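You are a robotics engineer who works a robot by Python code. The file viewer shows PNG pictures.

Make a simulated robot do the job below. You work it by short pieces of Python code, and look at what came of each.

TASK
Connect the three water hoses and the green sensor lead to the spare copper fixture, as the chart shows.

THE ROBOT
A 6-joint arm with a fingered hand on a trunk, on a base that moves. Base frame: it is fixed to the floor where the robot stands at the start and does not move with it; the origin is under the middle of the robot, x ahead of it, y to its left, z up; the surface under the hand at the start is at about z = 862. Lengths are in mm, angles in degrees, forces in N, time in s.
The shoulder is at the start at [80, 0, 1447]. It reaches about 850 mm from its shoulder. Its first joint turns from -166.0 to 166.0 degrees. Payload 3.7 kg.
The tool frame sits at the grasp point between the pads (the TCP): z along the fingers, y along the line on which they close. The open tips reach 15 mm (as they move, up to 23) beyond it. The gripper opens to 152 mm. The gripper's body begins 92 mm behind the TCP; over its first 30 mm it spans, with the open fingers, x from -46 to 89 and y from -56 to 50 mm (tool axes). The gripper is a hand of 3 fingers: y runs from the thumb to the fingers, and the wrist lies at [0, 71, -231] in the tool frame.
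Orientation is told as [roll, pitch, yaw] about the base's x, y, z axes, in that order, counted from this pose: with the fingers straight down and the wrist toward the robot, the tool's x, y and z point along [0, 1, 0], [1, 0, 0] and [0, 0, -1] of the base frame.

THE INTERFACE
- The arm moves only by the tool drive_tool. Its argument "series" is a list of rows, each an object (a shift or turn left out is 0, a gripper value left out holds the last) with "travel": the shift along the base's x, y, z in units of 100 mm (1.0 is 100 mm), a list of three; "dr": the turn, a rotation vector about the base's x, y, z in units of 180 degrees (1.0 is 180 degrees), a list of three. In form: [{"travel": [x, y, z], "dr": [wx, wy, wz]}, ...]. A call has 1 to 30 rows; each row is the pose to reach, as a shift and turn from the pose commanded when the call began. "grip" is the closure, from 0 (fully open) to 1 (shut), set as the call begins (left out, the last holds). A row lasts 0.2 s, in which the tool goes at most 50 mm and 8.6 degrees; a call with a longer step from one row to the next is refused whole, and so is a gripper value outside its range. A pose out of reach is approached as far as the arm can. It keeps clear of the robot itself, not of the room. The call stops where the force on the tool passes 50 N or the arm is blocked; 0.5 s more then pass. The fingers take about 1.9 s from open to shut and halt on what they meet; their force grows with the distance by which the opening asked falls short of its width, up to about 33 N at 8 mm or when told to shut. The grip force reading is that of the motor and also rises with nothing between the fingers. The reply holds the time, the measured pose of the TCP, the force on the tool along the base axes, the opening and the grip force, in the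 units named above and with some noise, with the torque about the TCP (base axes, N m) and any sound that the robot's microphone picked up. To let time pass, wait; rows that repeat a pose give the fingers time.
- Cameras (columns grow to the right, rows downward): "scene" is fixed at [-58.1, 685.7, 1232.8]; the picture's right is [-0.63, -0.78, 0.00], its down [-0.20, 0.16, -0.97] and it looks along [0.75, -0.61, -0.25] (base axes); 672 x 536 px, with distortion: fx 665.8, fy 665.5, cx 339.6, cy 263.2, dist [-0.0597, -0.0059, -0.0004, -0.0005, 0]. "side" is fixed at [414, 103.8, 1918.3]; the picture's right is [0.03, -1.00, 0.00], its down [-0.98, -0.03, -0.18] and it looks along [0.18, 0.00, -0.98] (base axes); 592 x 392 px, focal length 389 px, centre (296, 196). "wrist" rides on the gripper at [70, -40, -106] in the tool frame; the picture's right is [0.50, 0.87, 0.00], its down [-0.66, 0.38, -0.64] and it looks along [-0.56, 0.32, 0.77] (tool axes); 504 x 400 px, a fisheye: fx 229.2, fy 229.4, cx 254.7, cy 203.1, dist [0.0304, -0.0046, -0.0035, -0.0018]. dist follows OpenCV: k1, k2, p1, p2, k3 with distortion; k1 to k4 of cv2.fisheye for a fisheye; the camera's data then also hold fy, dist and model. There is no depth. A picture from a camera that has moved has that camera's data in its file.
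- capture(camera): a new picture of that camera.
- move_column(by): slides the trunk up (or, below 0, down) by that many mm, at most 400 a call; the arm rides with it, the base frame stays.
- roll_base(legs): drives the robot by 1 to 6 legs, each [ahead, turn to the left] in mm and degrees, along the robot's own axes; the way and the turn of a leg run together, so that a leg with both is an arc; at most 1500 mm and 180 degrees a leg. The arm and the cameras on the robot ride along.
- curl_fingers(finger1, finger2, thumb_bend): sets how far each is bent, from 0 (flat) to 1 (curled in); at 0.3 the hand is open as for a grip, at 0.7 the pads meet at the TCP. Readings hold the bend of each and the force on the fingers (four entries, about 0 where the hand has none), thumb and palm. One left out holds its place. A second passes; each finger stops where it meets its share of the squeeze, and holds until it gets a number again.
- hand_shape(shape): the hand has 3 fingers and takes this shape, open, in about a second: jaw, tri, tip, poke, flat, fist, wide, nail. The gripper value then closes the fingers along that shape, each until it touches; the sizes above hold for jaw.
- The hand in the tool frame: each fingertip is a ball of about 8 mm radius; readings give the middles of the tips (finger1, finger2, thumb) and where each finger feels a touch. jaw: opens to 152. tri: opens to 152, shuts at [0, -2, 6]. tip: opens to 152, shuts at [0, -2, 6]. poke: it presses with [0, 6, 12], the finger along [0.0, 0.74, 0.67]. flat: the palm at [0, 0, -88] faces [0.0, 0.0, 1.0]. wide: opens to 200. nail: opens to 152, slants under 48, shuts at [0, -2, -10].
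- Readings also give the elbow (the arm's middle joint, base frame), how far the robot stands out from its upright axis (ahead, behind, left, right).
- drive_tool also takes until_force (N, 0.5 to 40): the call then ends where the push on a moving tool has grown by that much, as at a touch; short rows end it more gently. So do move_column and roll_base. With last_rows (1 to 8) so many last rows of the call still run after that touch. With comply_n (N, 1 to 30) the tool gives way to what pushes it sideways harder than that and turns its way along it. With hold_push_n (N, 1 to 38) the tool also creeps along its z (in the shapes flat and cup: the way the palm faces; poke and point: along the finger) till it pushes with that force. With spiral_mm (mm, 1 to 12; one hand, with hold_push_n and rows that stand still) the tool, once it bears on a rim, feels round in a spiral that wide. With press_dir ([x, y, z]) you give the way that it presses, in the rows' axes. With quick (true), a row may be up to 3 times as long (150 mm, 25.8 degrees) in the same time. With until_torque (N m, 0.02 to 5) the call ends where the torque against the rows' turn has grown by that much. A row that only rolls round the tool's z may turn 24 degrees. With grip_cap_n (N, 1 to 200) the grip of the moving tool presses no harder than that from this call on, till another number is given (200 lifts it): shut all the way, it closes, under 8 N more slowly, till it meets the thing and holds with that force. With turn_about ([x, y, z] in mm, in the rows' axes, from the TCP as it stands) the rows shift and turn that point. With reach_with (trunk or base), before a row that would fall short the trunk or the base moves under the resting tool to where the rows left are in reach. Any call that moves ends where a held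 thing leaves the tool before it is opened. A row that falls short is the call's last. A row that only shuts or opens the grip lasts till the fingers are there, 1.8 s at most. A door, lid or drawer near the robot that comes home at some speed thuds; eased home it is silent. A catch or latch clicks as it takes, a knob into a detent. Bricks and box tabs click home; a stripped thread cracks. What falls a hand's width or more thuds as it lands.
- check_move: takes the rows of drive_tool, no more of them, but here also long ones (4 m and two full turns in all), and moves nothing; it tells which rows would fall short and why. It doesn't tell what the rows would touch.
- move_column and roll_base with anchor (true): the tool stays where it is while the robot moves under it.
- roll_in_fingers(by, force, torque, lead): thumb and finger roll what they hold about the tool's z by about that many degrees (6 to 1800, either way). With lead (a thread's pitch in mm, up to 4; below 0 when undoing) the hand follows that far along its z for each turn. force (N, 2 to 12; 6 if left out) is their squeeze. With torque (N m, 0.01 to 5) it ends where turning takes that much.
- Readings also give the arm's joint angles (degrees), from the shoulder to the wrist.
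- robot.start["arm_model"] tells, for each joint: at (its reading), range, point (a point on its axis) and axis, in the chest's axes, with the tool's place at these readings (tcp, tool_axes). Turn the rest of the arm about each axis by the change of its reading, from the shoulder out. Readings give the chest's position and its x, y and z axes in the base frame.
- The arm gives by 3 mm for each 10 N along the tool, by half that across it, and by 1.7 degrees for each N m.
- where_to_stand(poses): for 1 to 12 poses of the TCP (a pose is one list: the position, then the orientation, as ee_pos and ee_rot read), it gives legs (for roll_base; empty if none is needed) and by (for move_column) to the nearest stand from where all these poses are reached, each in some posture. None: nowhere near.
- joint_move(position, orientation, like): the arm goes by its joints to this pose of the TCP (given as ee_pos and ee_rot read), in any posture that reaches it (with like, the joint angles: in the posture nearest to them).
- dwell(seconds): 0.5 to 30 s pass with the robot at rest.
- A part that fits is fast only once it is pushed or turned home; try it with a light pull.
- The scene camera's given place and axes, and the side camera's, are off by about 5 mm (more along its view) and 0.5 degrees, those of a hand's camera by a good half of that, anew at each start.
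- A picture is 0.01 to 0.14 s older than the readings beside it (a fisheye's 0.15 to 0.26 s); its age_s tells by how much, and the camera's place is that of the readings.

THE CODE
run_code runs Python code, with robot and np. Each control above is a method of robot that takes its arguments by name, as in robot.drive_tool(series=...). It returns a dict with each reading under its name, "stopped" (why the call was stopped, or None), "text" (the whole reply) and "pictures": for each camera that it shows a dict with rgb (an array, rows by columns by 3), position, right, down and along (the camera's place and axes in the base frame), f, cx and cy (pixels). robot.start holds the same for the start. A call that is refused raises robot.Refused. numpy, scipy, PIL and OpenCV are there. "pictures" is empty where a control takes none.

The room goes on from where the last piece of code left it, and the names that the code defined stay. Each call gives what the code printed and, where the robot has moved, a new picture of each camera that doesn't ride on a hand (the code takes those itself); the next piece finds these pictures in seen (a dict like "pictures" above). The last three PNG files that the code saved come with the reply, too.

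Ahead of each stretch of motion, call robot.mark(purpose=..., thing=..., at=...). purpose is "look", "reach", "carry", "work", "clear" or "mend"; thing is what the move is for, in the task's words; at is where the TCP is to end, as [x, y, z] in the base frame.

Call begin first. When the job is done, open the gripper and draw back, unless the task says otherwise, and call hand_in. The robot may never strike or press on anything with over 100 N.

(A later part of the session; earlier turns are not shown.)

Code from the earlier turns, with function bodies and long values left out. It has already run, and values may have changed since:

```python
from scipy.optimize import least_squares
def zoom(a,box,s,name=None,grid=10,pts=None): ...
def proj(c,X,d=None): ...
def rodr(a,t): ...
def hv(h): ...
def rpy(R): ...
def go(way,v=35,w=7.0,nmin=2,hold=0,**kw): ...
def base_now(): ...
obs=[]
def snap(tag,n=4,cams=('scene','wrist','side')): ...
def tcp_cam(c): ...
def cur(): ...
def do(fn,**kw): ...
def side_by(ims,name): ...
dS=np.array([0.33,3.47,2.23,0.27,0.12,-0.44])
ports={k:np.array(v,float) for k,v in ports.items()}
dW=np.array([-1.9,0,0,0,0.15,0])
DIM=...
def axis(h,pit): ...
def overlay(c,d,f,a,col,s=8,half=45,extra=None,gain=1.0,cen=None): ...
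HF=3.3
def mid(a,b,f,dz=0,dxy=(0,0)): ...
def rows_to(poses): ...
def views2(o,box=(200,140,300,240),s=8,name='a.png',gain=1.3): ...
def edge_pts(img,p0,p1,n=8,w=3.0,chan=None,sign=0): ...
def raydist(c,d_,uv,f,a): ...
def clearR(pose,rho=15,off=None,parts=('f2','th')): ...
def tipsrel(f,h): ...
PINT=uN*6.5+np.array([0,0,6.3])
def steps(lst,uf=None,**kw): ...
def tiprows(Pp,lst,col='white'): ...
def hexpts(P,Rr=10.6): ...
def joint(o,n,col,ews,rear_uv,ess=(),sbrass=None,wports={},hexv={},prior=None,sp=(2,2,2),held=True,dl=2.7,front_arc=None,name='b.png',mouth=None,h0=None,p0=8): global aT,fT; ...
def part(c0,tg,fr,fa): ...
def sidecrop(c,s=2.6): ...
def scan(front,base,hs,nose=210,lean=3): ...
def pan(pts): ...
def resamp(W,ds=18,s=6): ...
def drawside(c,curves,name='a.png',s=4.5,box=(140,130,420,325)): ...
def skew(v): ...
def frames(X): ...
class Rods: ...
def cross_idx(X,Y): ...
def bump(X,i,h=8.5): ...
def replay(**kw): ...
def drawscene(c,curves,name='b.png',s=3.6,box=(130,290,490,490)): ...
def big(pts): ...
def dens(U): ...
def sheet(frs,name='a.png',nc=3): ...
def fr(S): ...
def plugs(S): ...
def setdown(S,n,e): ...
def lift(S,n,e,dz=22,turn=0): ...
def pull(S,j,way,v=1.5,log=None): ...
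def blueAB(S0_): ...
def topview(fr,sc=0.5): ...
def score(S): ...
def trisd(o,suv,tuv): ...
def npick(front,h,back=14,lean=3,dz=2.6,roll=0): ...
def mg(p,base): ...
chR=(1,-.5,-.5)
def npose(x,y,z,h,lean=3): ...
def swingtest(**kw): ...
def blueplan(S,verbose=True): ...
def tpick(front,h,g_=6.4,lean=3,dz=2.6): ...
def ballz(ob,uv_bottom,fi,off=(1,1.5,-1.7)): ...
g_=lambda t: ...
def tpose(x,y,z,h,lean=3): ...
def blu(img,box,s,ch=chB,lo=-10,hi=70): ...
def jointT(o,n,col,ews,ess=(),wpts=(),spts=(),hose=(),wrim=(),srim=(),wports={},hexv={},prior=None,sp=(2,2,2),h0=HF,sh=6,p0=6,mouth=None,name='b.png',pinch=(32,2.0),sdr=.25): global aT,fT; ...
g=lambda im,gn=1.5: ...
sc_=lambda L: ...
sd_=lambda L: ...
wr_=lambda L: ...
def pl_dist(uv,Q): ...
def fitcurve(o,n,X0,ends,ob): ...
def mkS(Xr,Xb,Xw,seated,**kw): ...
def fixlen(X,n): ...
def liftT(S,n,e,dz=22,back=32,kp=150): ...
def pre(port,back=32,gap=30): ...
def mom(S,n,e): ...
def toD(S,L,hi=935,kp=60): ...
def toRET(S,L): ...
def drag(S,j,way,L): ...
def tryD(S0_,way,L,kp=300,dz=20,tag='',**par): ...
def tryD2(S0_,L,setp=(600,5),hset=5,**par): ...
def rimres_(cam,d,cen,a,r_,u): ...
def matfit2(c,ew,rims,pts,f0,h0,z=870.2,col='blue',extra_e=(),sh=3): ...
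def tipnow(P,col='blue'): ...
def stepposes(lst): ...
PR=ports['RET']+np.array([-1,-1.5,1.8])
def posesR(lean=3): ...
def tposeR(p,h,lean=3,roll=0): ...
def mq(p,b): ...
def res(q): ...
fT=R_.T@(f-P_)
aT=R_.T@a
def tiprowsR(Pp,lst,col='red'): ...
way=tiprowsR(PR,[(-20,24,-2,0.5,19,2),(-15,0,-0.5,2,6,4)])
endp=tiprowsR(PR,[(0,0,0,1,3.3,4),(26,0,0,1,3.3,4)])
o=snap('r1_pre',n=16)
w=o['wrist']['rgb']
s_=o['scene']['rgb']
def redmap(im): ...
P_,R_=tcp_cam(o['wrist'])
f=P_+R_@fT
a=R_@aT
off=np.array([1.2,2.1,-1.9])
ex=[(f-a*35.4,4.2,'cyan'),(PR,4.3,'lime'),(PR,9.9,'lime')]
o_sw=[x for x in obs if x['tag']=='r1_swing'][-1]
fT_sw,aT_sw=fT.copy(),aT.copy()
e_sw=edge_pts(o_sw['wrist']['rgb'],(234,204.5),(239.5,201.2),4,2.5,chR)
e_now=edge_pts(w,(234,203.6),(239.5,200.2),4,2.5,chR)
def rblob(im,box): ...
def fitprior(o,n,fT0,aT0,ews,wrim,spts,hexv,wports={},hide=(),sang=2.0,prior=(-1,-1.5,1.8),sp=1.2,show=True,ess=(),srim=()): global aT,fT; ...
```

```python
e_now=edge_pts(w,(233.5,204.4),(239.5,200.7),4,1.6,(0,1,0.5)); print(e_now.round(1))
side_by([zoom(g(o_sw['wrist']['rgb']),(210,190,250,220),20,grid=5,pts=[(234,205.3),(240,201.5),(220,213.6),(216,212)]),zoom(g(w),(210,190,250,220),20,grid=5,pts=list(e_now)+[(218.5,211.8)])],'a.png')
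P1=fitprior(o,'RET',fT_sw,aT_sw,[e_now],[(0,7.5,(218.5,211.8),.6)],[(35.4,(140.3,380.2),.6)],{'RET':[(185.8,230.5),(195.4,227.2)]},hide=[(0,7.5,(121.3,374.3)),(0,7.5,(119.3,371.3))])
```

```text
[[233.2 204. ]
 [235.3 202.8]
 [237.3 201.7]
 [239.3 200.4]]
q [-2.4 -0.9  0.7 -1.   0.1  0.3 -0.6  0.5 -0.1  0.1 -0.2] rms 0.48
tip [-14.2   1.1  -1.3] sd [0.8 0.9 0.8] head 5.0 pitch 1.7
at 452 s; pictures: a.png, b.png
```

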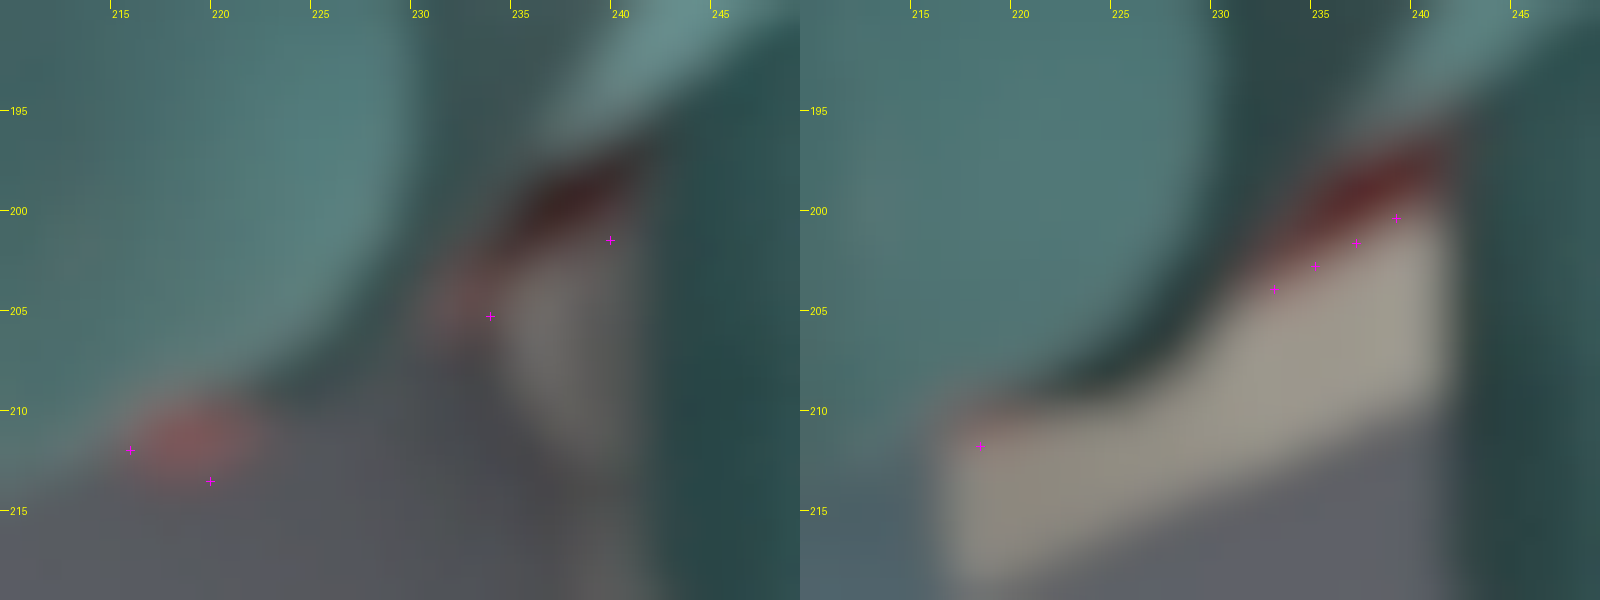

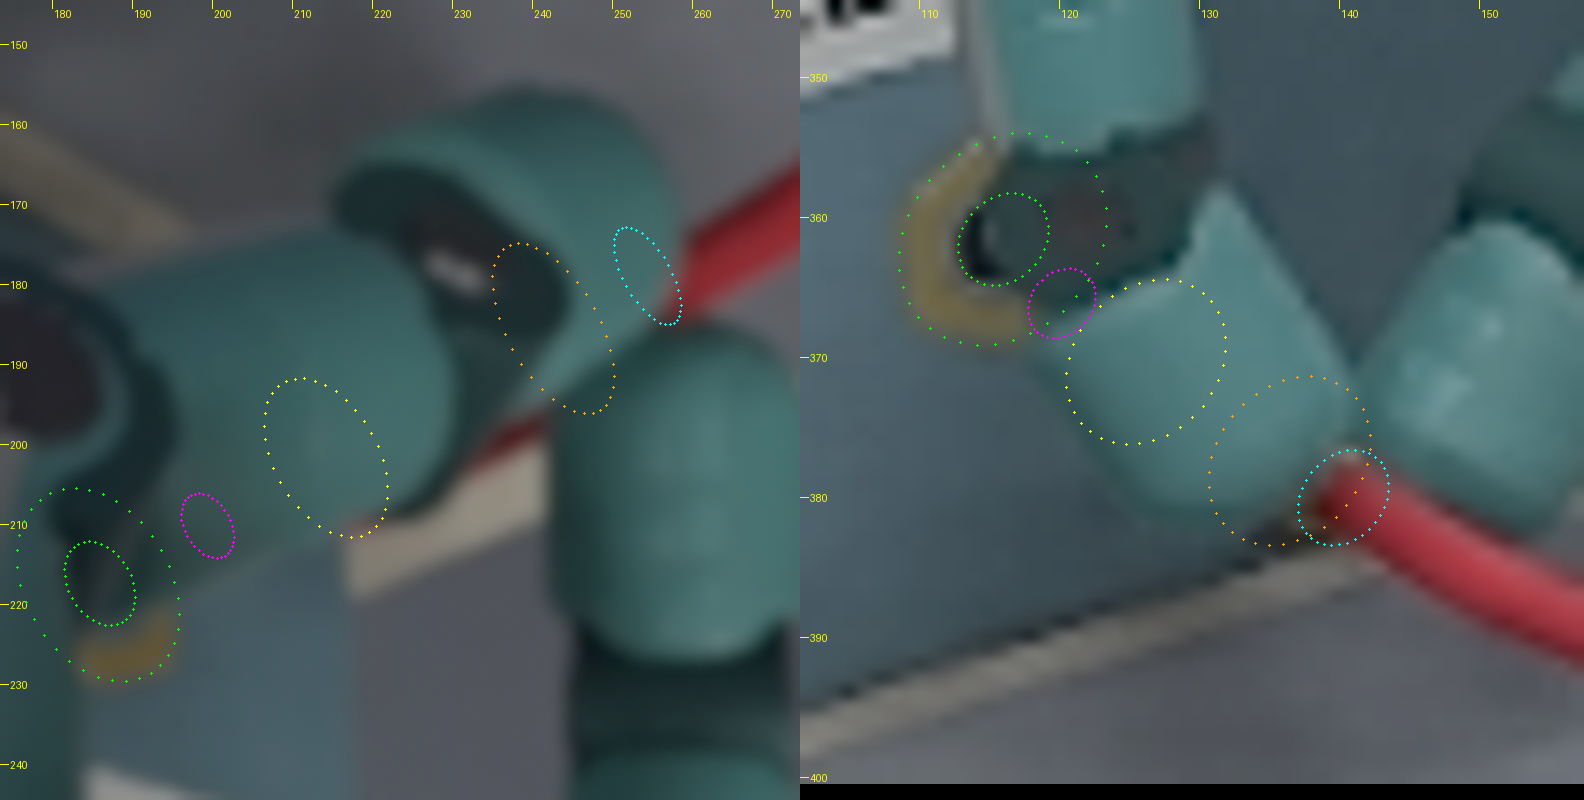

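```python
fT_p,aT_p=fT.copy(),aT.copy()
ps=tiprows(P1,[(-12,0.8,-0.9,1.6,4.8),(-9.5,0.4,-0.5,1.4,4.5),(-7,0.1,-0.1,1.2,4.2),(-5,0,0.1,1,4),(-4.0,0,0.1,1,3.9)],'red')
r=do('drive_tool',series=rows_to(ps),until_force=3)
o=snap('r1_near',n=12)
w=o['wrist']['rgb']; s_=o['scene']['rgb']
side_by([zoom(g(w),(178,170,272,240),10,grid=5),zoom(g(s_,1.8),(100,344,154,388),16,grid=5)],'a.png'); tipnow(P1,'red')
print(proj(o['wrist'],hexpts(P1,11),dW).round(1))
```

```text
stopped: None | time=453.8 ee_pos=[655.8, 414.6, 909.4] ee_rot=[-14.3, -15.1, 117.5] contact_force=[0.2, 0.3, 0.5] moment=[-0.02, -0.02, 0.0] bend=[0.01, 0.69, 0.7] finger forces=[0.0, 7.4, 0.0, 0.0, 7.8, 0.0] fingertips=[[98.9, 57.8, -12.4], [-9.1, 5.7, 5.8], [-0.3, -10.0, 7.5]] joint angles=[-13.4, 32.7, 0.0, 60.3, -27.9, -91.0, -63.9] robot x, y, heading=[216.8, 0.7, 34.7] chest position=[214.4, -1.8, 1433.5]
  >> touch: [-, [-8.6, -0.2, 9.5], [-2.1, -5.0, 10.1]]
  >> joints allow a turn about the tool's z of: [250.0, -100.0]
  tcp [656.  414.2 909.7] [-14.5 -15.2 117.9]
head 3.9 pitch 1.0 tip [-3.4 -1.8  0.3] tail [-2.3 -0.6]
[[207.7 222.7]
 [198.2 225.7]
 [188.3 214.8]
 [188.8 201.6]
 [198.6 199.8]
 [207.6 210.1]]
at 454 s; pictures: scene, side, a.png
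```

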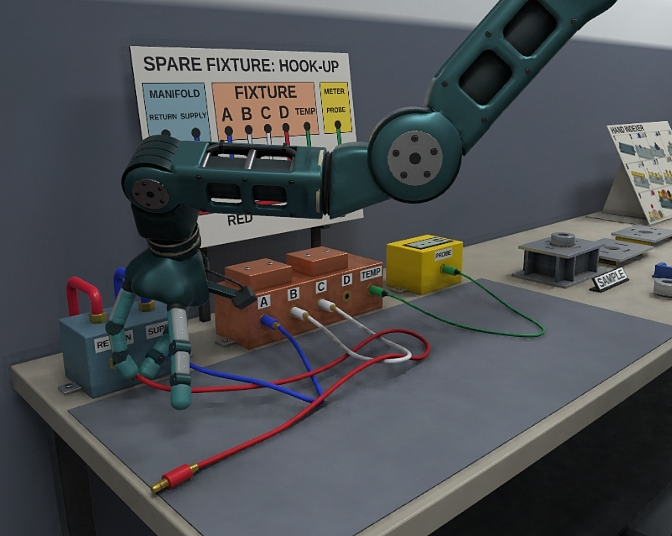

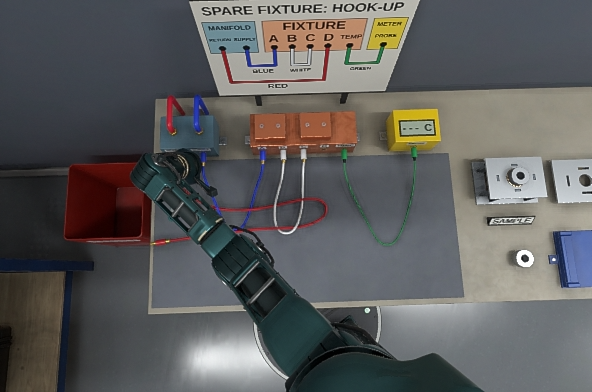

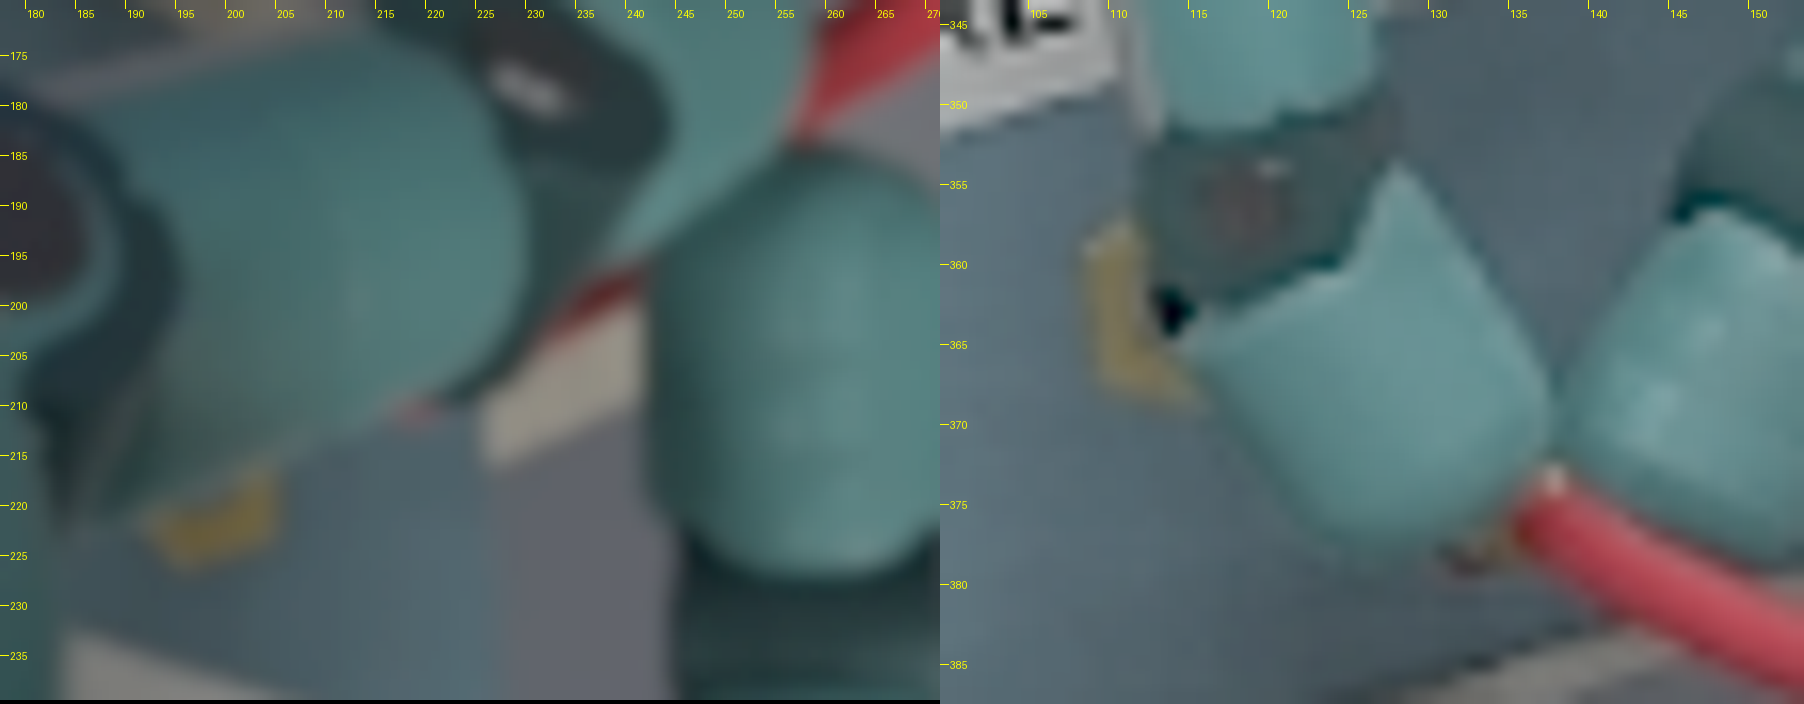

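```python
e_now=edge_pts(w,(233.5,204.4),(239.5,200.7),4,1.6,(0,1,0.5)); print(e_now.round(1))
P1=fitprior(o,'RET',fT_p,aT_p,[e_now],[(0,7.5,(218.5,212.2),.6)],[(35.4,(137.6,375.9),.6)],{'RET':[(196.0,226.9),(205.6,223.2)]},hide=[(0,7.5,(118.3,370)),(0,7.5,(116.3,367))],prior=P1-ports['RET'],sp=1.2,sang=1.2,srim=[(25.5,7.5,(132.5,379.6),.7)])
```

```text
[[233.3 204. ]
 [235.3 202.9]
 [237.3 201.7]
 [239.3 200.4]]
q [-1.2 -1.7  1.3  0.4  0.4 -0.  -0.2  0.  -0.1 -0.  -0.1] rms 0.37
tip [-4.5 -0.8  0. ] sd [0.8 1.1 0.8] head 4.2 pitch 1.5
at 454 s; pictures: b.png
```

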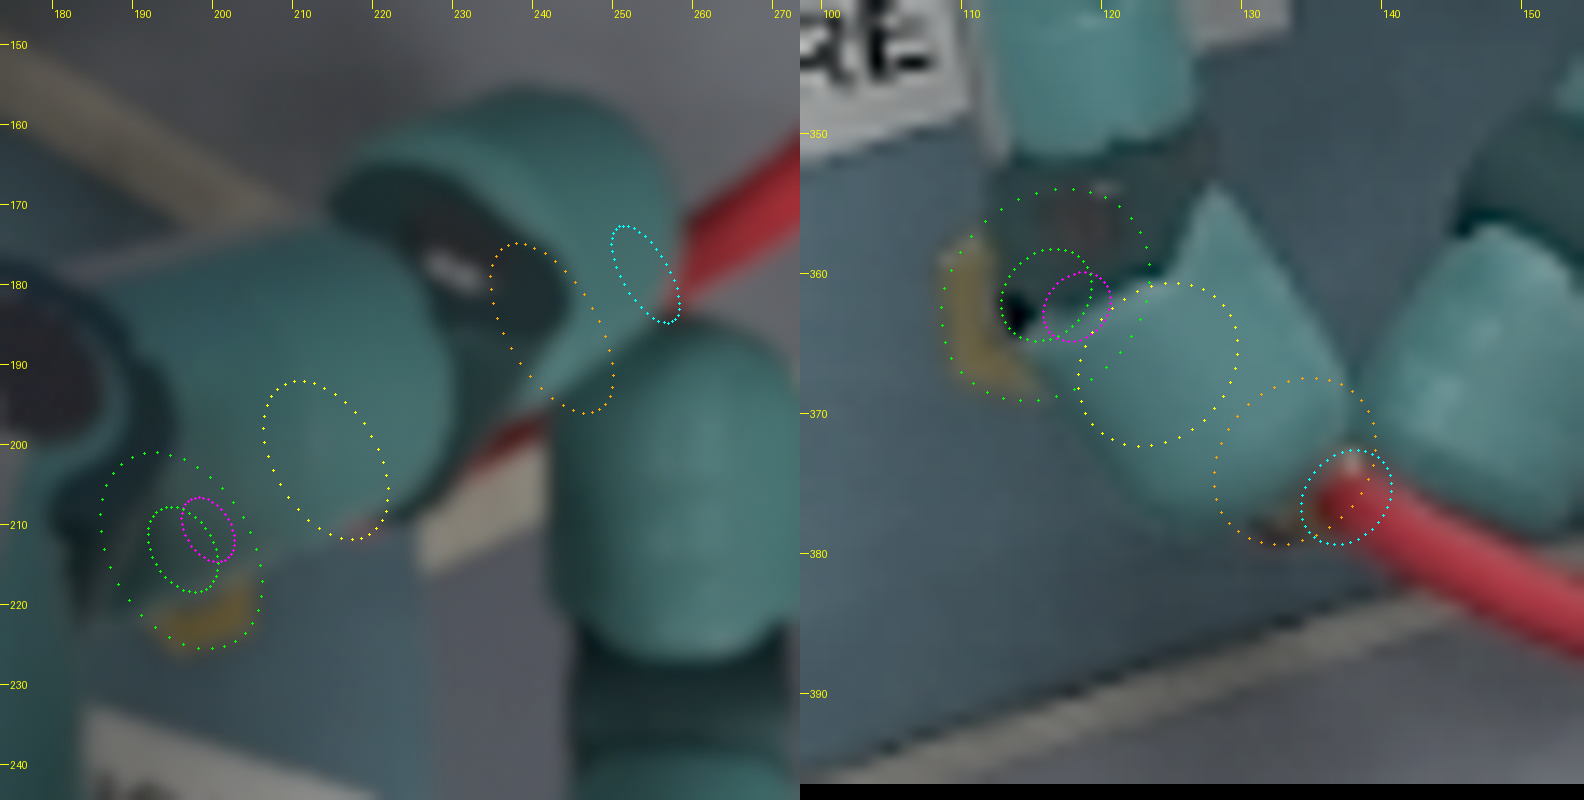

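```python
ps=tiprows(P1,[(-3,-0.5,0,1.3,4.0),(-1.5,-0.3,0,1,3.8),(0,-0.2,0,0.8,3.6),(1.4,-0.2,0,0.6,3.5),(2.7,-0.2,0,0.5,3.4),(3.8,-0.2,0,0.5,3.4)],'red')
robot.mark(purpose='work',thing='red hose plug into RETURN',at=ps[-1][0].round(0).tolist())
r=do('drive_tool',series=rows_to(ps),until_force=3.5)
o=snap('r1_in',n=12)
w=o['wrist']['rgb']; s_=o['scene']['rgb']
side_by([zoom(g(w),(178,170,272,240),10,grid=5),zoom(g(s_,1.8),(100,344,154,388),16,grid=5)],'a.png'); tipnow(P1,'red')
print(proj(o['wrist'],hexpts(P1,11),dW).round(1))
```

```text
stopped: None | time=455.2 ee_pos=[662.8, 415.6, 911.3] ee_rot=[-13.3, -15.6, 116.4] contact_force=[-1.7, -1.1, -0.8] moment=[-0.03, -0.01, 0.08] bend=[0.01, 0.69, 0.7] finger forces=[0.0, 8.0, 0.0, 0.1, 8.1, 0.0] fingertips=[[98.9, 57.8, -12.4], [-9.1, 5.7, 5.8], [-0.3, -10.0, 7.5]] joint angles=[-12.5, 34.9, 0.0, 56.9, -26.9, -90.5, -63.7] robot x, y, heading=[216.8, 0.7, 34.7] chest position=[214.2, -1.8, 1433.5]
  >> touch: [-, [-9.0, 0.0, 9.4], [-2.2, -4.9, 10.3]]
  >> joints allow a turn about the tool's z of: [80.0, -100.0]
  tcp [662.2 415.2 912. ] [-13.5 -15.9 116.8]
head 3.3 pitch 0.4 tip [ 1.6 -1.   1.2] tail [-1.   0.9]
[[211.6 219.4]
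 [202.1 222.3]
 [191.8 211.3]
 [192.  198.1]
 [201.9 196.4]
 [211.1 206.7]]
at 455 s; pictures: scene, side, a.png
```

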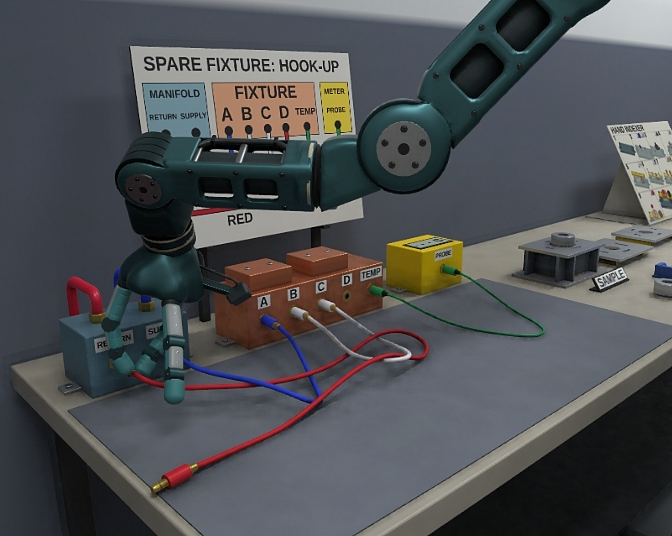

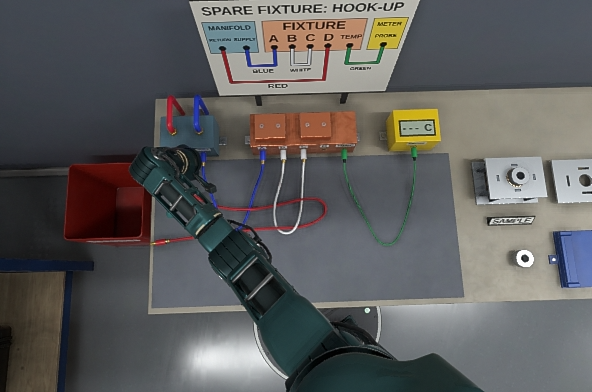

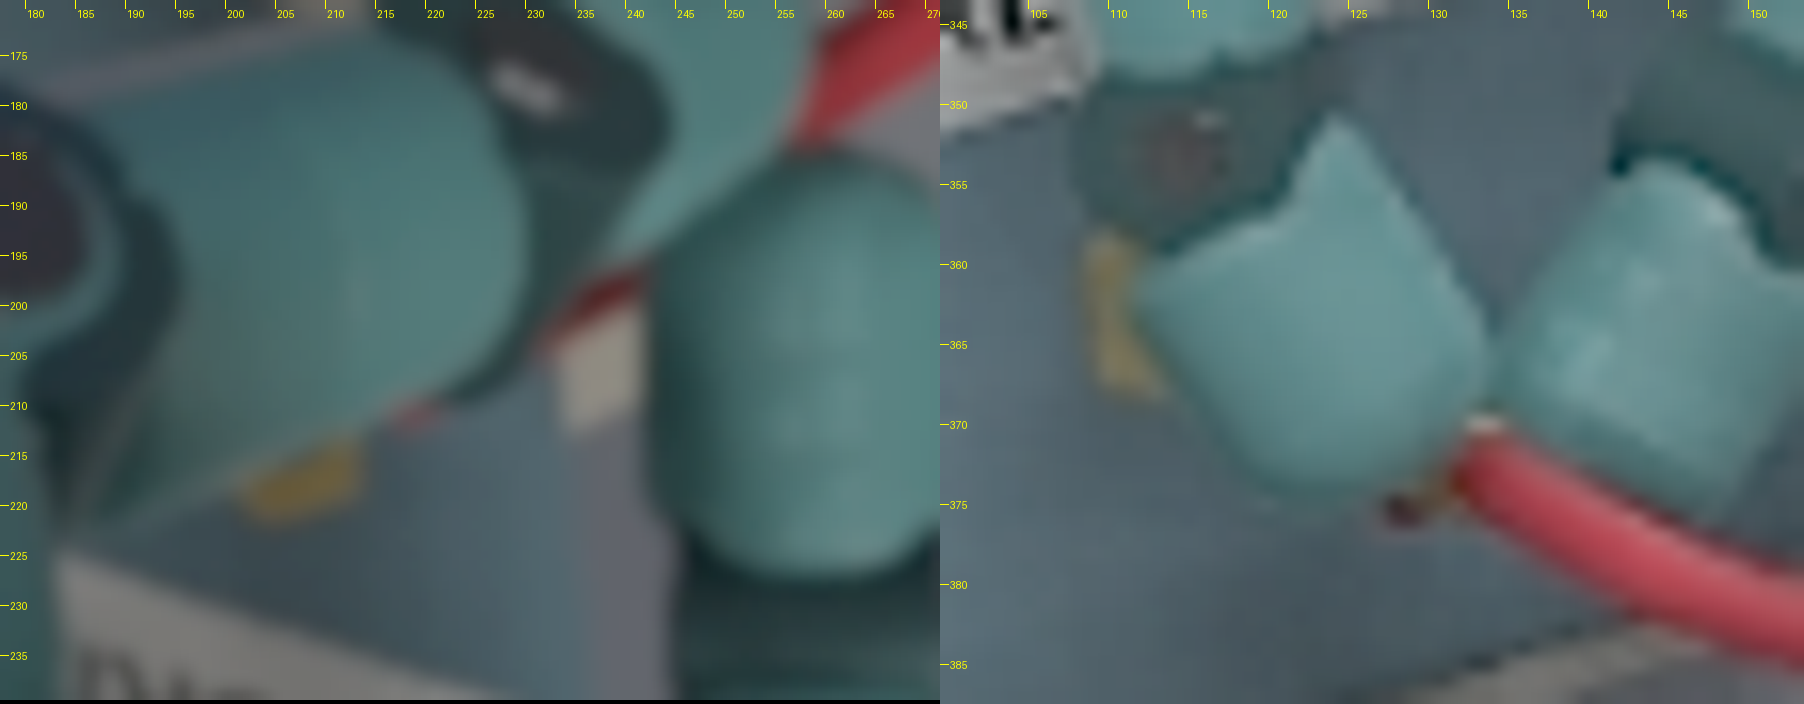

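```python
e_now=edge_pts(w,(234,204.2),(239.5,200.7),4,1.6,(0,1,0.5)); print(e_now.round(1))
P1=fitprior(o,'RET',fT.copy(),aT.copy(),[e_now],[(0,7.5,(218.5,212.6),.6)],[(35.4,(133.7,372.5),.6)],{'RET':[(204.0,222.9),(213.8,218.8)]},prior=P1-ports['RET'],sp=1.5,sang=1.2,srim=[(25.5,7.5,(128.5,376.5),.7)])
tipnow(P1,'red')
```

```text
[[234.  204.1]
 [235.7 202.8]
 [237.6 201.7]
 [239.4 200.5]]
q [-2.8 -1.5  1.8  0.5  0.3 -0.2 -0.1  0.1  0.1  0.3 -0. ] rms 0.48
tip [ 3.4 -1.   1. ] sd [0.9 1.1 0.9] head 3.7 pitch 0.8
head 3.7 pitch 0.8 tip [ 3.4 -1.   1. ] tail [-1.3  0.3]
at 455 s; pictures: b.png
```

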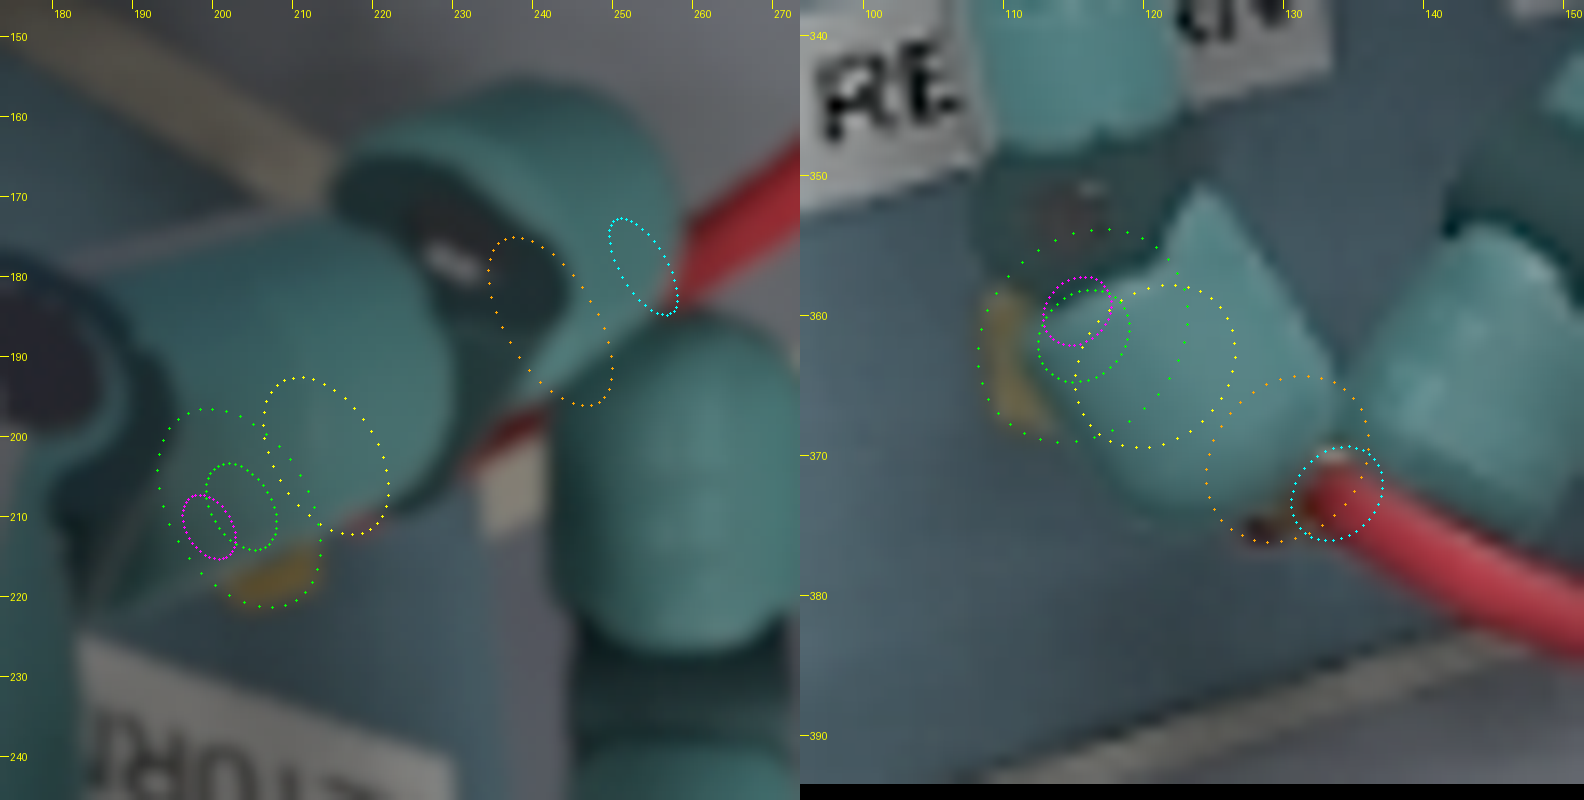

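```python
robot.mark(purpose='work',thing='push red hose plug home in RETURN',at=(cur()[0]+hv(HF)*14).round(0).tolist())
r=steps([(2,0.4,-0.2),(4,0.8,-0.4),(6,1.1,-0.5),(8,1.3,-0.6),(10,1.5,-0.6),(11.5,1.6,-0.6)])
o=snap('r1_push1',n=8)
w=o['wrist']['rgb']; s_=o['scene']['rgb']
side_by([zoom(g(w),(178,170,272,240),10,grid=5),zoom(g(s_,1.8),(100,340,154,384),16,grid=5)],'a.png'); tipnow(P1,'red')
```

```text
stopped: None | time=456.9 ee_pos=[671.2, 418.8, 912.8] ee_rot=[-12.9, -15.6, 116.5] contact_force=[-7.0, -4.8, 4.0] moment=[-0.07, 0.08, -0.01] bend=[0.01, 0.7, 0.7] finger forces=[0.0, 4.4, 0.0, 0.1, 8.8, 0.0] fingertips=[[98.9, 57.8, -12.4], [-8.0, 4.8, 4.9], [0.0, -8.2, 8.0]] joint angles=[-11.8, 37.6, 0.0, 51.8, -26.8, -88.4, -63.4] robot x, y, heading=[216.8, 0.7, 34.7] chest position=[211.6, -1.9, 1433.8]
  >> touch: [-, [-8.3, 0.0, 13.9], [-1.6, -5.7, 12.1]]
  >> joints allow a turn about the tool's z of: [40.0, -100.0]
  tcp [671.  418.1 912.5] [-13.2 -15.7 116.7]
head 3.7 pitch 0.7 tip [12.3  1.3  1.4] tail [1.  0.8]
at 457 s; pictures: scene, side, a.png
```

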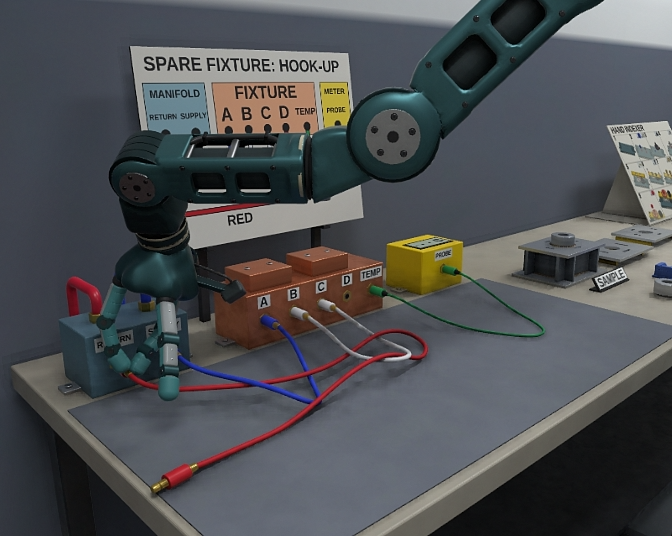

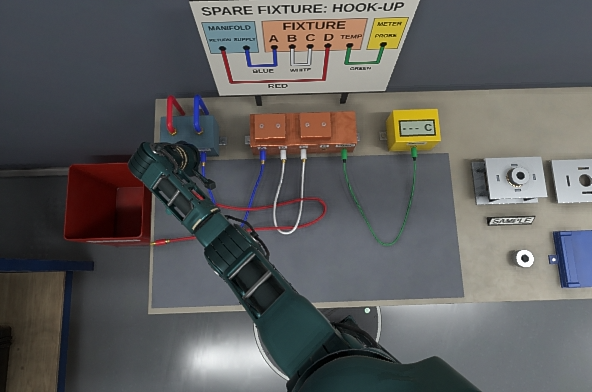

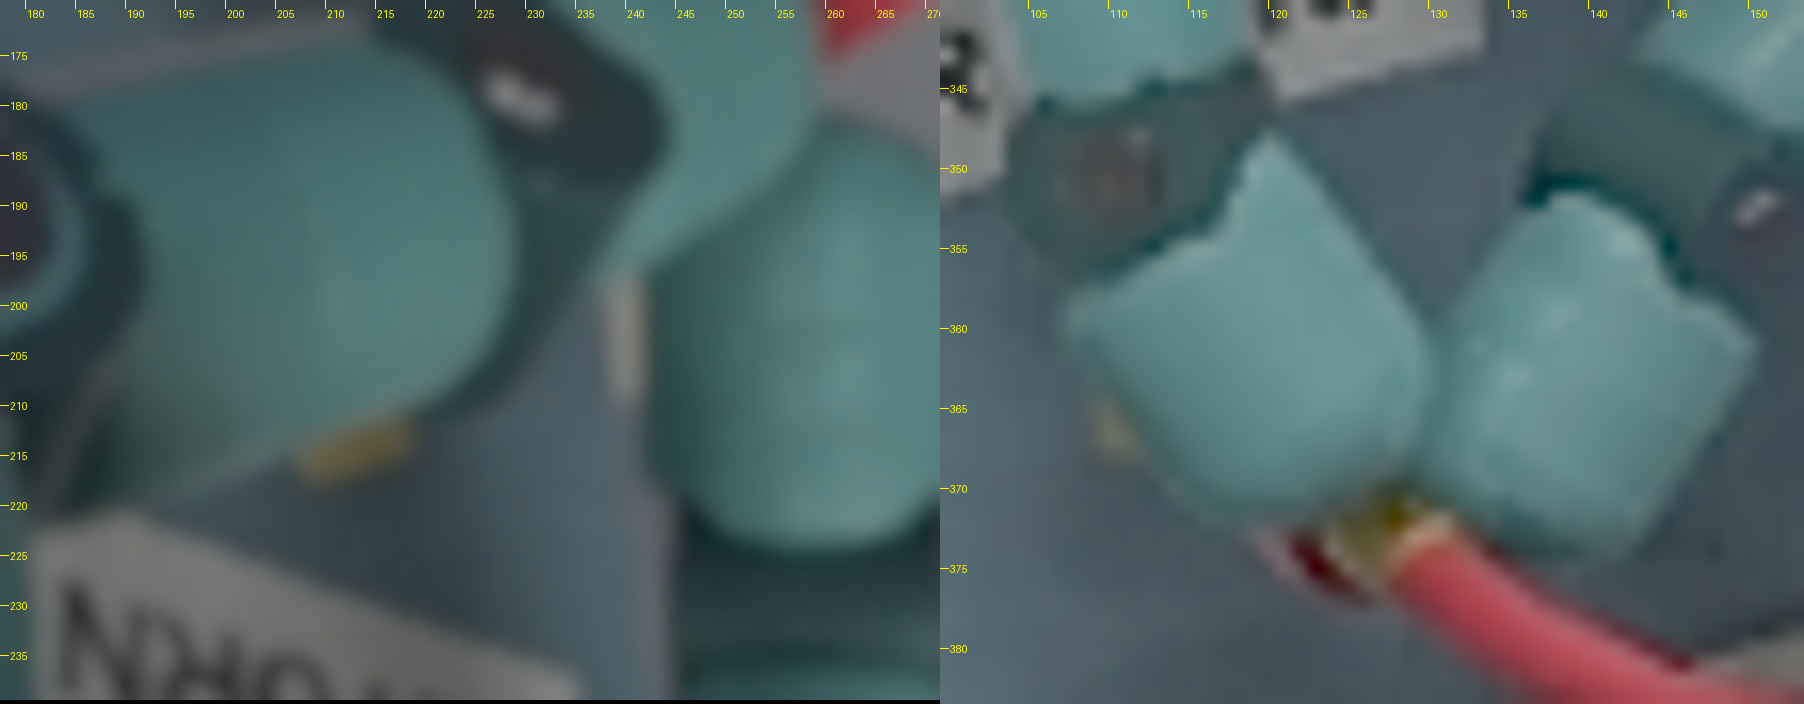

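```python
robot.mark(purpose='mend',thing='grip on the red plug in RETURN',at=(cur()[0]-hv(HF)*3).round(0).tolist())
r=steps([(-2.5,-0.5,0.3),(-5,-1.0,0.6),(-6,-1.2,0.7)])
r=do('curl_fingers',finger2=0.645,thumb_bend=0.645)
o=snap('r1_open',n=8)
w=o['wrist']['rgb']; s_=o['scene']['rgb']
side_by([zoom(g(w),(178,160,272,235),10,grid=5),zoom(g(s_,1.8),(100,344,154,388),16,grid=5)],'a.png'); tipnow(P1,'red')
```

```text
stopped: None | time=458.0 ee_pos=[672.0, 417.0, 912.0] ee_rot=[-13.4, -15.6, 116.3] contact_force=[-1.8, -1.5, 1.5] moment=[0.0, -0.02, 0.01] bend=[0.01, 0.7, 0.69] finger forces=[0.0, 2.4, 0.1, 0.1, 2.0, 0.0] fingertips=[[98.9, 57.8, -12.4], [-7.5, 4.2, 6.3], [0.0, -9.2, 5.9]] joint angles=[-12.0, 36.4, 0.0, 54.2, -26.9, -89.2, -63.5] robot x, y, heading=[216.9, 0.8, 34.7] chest position=[215.4, -0.7, 1432.9]
  >> touch: [-, [-8.1, -0.9, 10.8], [-3.3, -6.4, 11.2]]
  >> joints allow a turn about the tool's z of: [60.0, -100.0]
  tcp [670.4 417.8 911.1] [-13.6 -15.8 116.7]
stopped: None | time=459.0 ee_pos=[671.8, 417.1, 911.5] ee_rot=[-13.4, -15.6, 116.3] contact_force=[0.4, 0.8, 0.4] mean force=[-0.36, -0.34, 0.33] moment=[0.01, 0.01, -0.03] bend=[0.01, 0.64, 0.64] finger forces=[0.0, 0.0, 0.0, 0.0, 0.0, 0.0] fingertips=[[98.9, 57.8, -12.4], [-17.6, 9.5, 5.4], [-0.4, -21.2, 5.6]] joint angles=[-12.0, 36.4, 0.0, 54.1, -26.9, -89.1, -63.5] robot x, y, heading=[216.8, 0.7, 34.7] chest position=[215.5, -0.7, 1433.0]
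  tcp [670.3 417.8 910.6] [-13.6 -15.8 116.6]
head 3.5 pitch 0.9 tip [11.6  1.  -0.3] tail [ 0.8 -1. ]
at 459 s; pictures: scene, side, a.png
```

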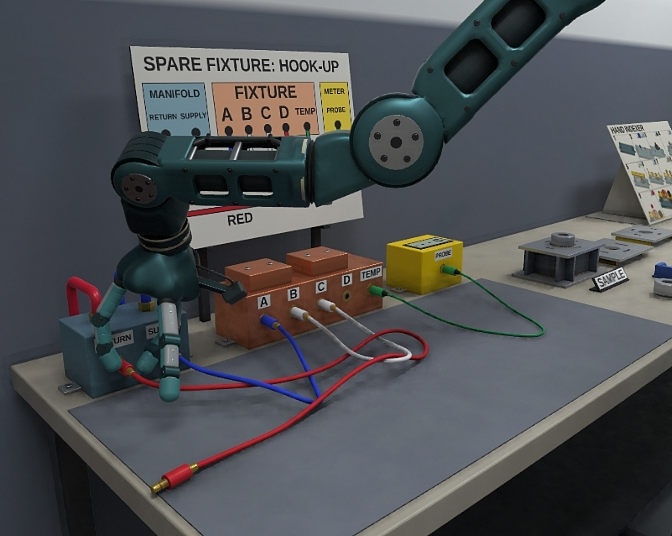

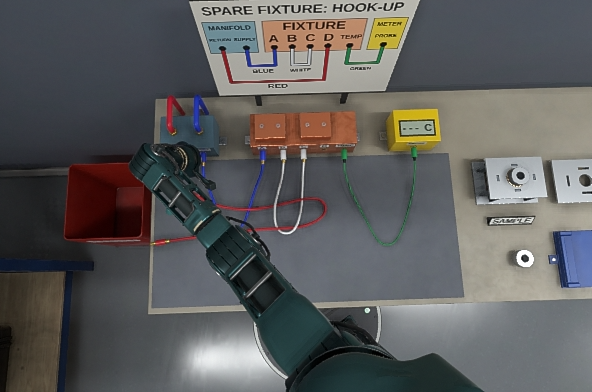

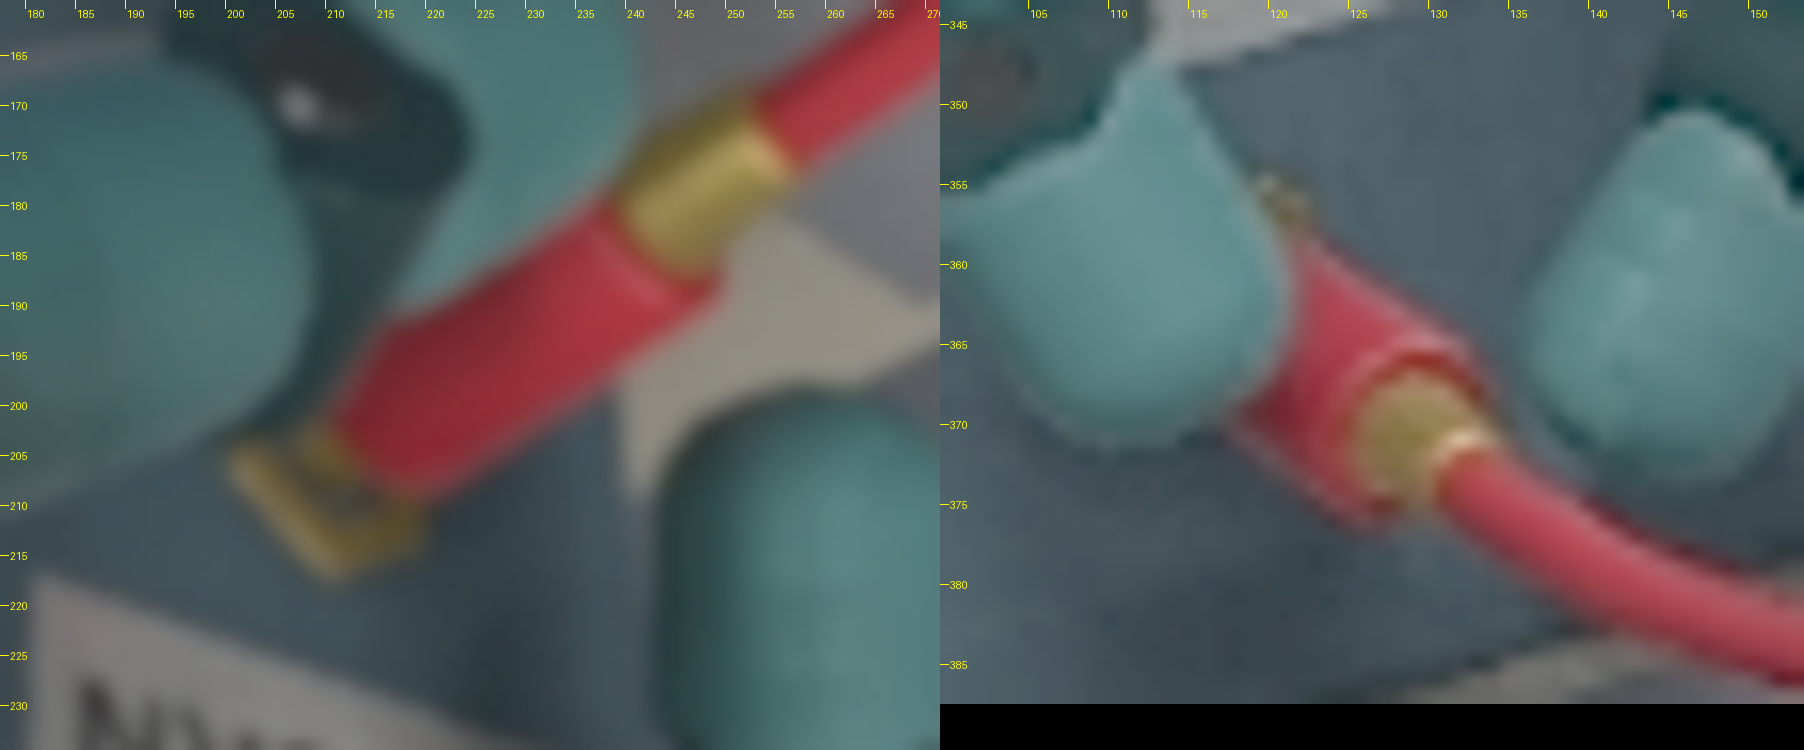

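```python
ew=edge_pts(w,(222,208.7),(246,192.3),8,2.2,(1,-0.5,-0.5)); print(ew.round(1))
es1=edge_pts(s_,(123.5,359.3),(130,363.8),5,1.8,(1,-0.5,-0.5)); es2=edge_pts(s_,(118.5,371.3),(124,375.6),5,1.8,(1,-0.5,-0.5)); print(es1.round(1),es2.round(1))
f,a,P1=jointT(o,'RET','red',[ew],ess=[es1,es2],wpts=[(35.5,(254.3,172.3),.7),(25.5,(242.2,182),1.0)],spts=[(35.5,(132.4,373),.6)],wrim=[(0,7.5,(213,207),.6),(0,7.5,(217,209.8),.6),(25.5,7.5,(250.2,186),.6)],srim=[(25.5,7.5,(127,377.1),.6),(25.5,7.5,(132.6,366.5),.6)],hexv={'RET':[(210.3,218),(220,213.8),(199.8,205.8)]},prior=P1-ports['RET'],sp=(1.5,1.5,1.5),mouth=.4,pinch=None,p0=2)
P0_,Rc=cur(); e=f-a*(25.5+6.6); print('grip point in tool',Rc.T@(e-P0_),PINT); d=e-(P0_+Rc@PINT); print('move',d@hv(HF),d@hv(HF+90),d[2])
```

```text
[[221.8 208.4]
 [225.2 206.1]
 [228.8 203.9]
 [232.2 201.5]
 [235.7 199.3]
 [239.  196.8]
 [242.4 194.4]
 [246.  192.3]]
[[123.7 359.1]
 [125.1 360.5]
 [126.7 361.6]
 [128.3 362.7]
 [130.1 363.7]] [[118.7 371. ]
 [120.2 372. ]
 [121.6 373. ]
 [122.9 374.1]
 [124.2 375.4]]
offset [-3.6 -1.6  1.3] head 5.1(0.7) pitch 4.4(0.7) bias [-0.1 -0.3  0. ] dr -0.1 rms 0.52
 tip rel port (depth,left,up) [10.1  0.2  0.9] sd [0.5 0.4 0.4] | pinch behind front 28.7 off axis [2.8 5.7]
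 rel lean 2.8 nose 199.4
grip point in tool [-0.7 -6.4 12.6] [-5.6 -3.3  6.3]
move -2.6218701638559327 -2.2551768725142307 -7.868418206872775
at 459 s; pictures: b.png
```

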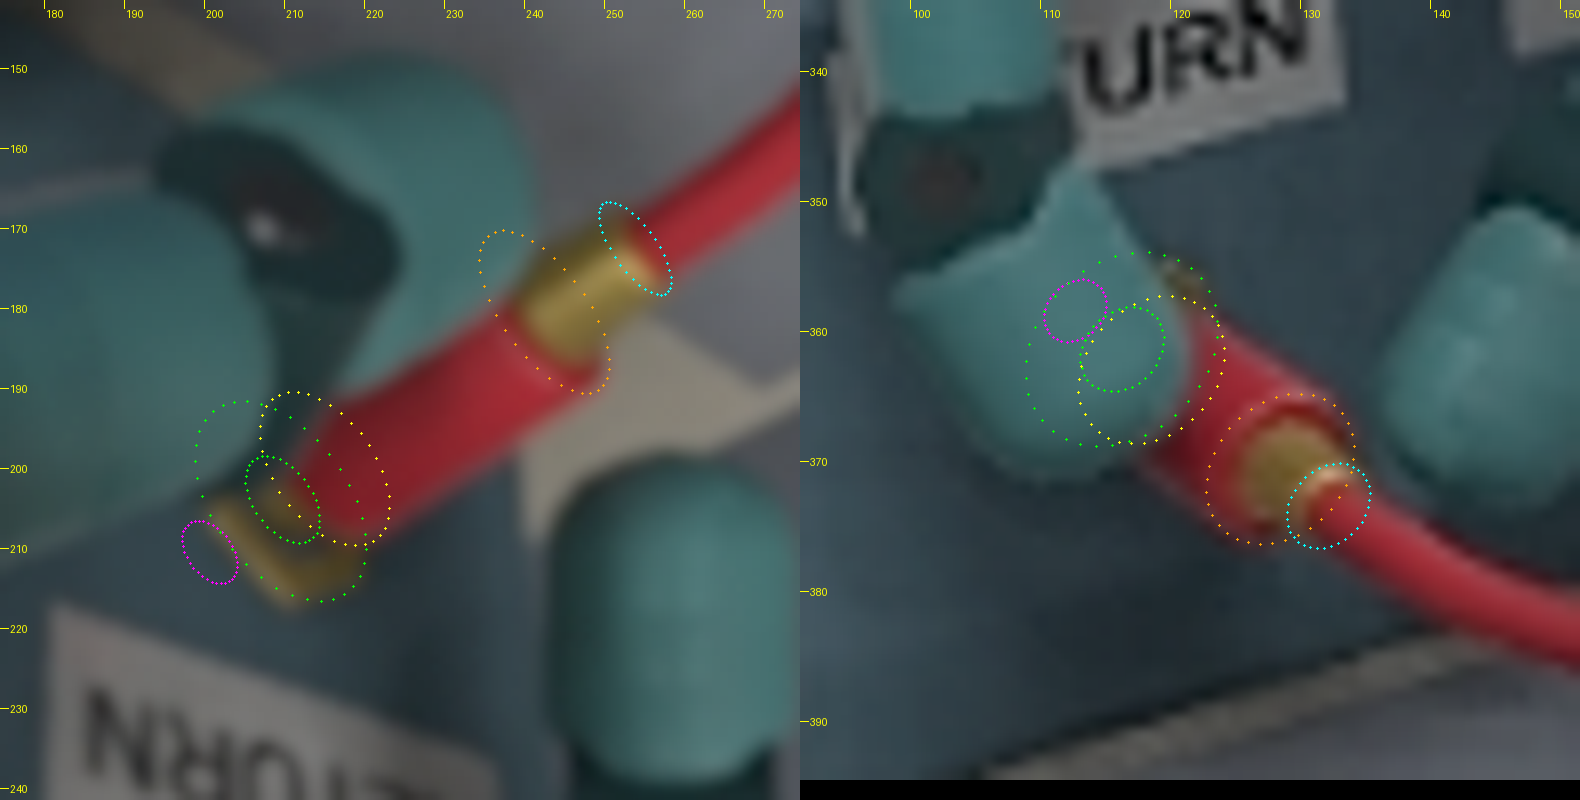

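```python
eT=f-a*(25.5+6.8)
tg=tposeR(eT+[0,0,0.6],HF,5,19); endp=tposeR(P1-hv(HF)*22,HF,5,19)
print(mq(tg,base_now()),mq(endp,base_now()),clearR(tposeR(P1-hv(HF)*29,HF,5,19),rho=8))
c0=cur()
r=do('drive_tool',series=rows_to([mid(c0,tg,.35,dxy=(-1,0)),mid(c0,tg,.7,dxy=(-0.7,0)),tg,tg]),until_force=3)
o=snap('r1_tail',n=6)
P_,R_=tcp_cam(o['wrist']); print('grip point in tool',R_.T@(eT-P_), 'rear px',proj(o['wrist'],f-a*25.5,dW))
side_by([zoom(g(o['wrist']['rgb']),(178,160,272,235),10,grid=5),zoom(g(o['scene']['rgb'],1.8),(100,344,154,388),16,grid=5)],'a.png')
```

```text
e56 w29 r102 e50 w32 r102 {'f2': 12.1, 'th': 9.4}
stopped: None | time=460.0 ee_pos=[667.7, 414.5, 903.2] ee_rot=[-13.7, -13.5, 123.9] contact_force=[-0.6, 0.3, -0.9] moment=[0.0, 0.04, 0.0] bend=[0.01, 0.64, 0.64] finger forces=[0.0, 0.0, 0.0, 0.0, 0.1, 0.0] fingertips=[[98.9, 57.8, -12.4], [-16.4, 9.9, 5.8], [-0.4, -21.2, 5.6]] joint angles=[-12.3, 34.9, 0.0, 55.0, -28.8, -85.5, -69.6] robot x, y, heading=[216.8, 0.7, 34.7] chest position=[215.6, -0.7, 1433.0]
  >> joints allow a turn about the tool's z of: [50.0, -90.0]
  tcp [666.5 414.4 902.4] [-13.9 -13.6 124.2]
grip point in tool [-6.8 -3.9  6.1] rear px [[239.6 194.7]]
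at 461 s; pictures: scene, side, a.png
```

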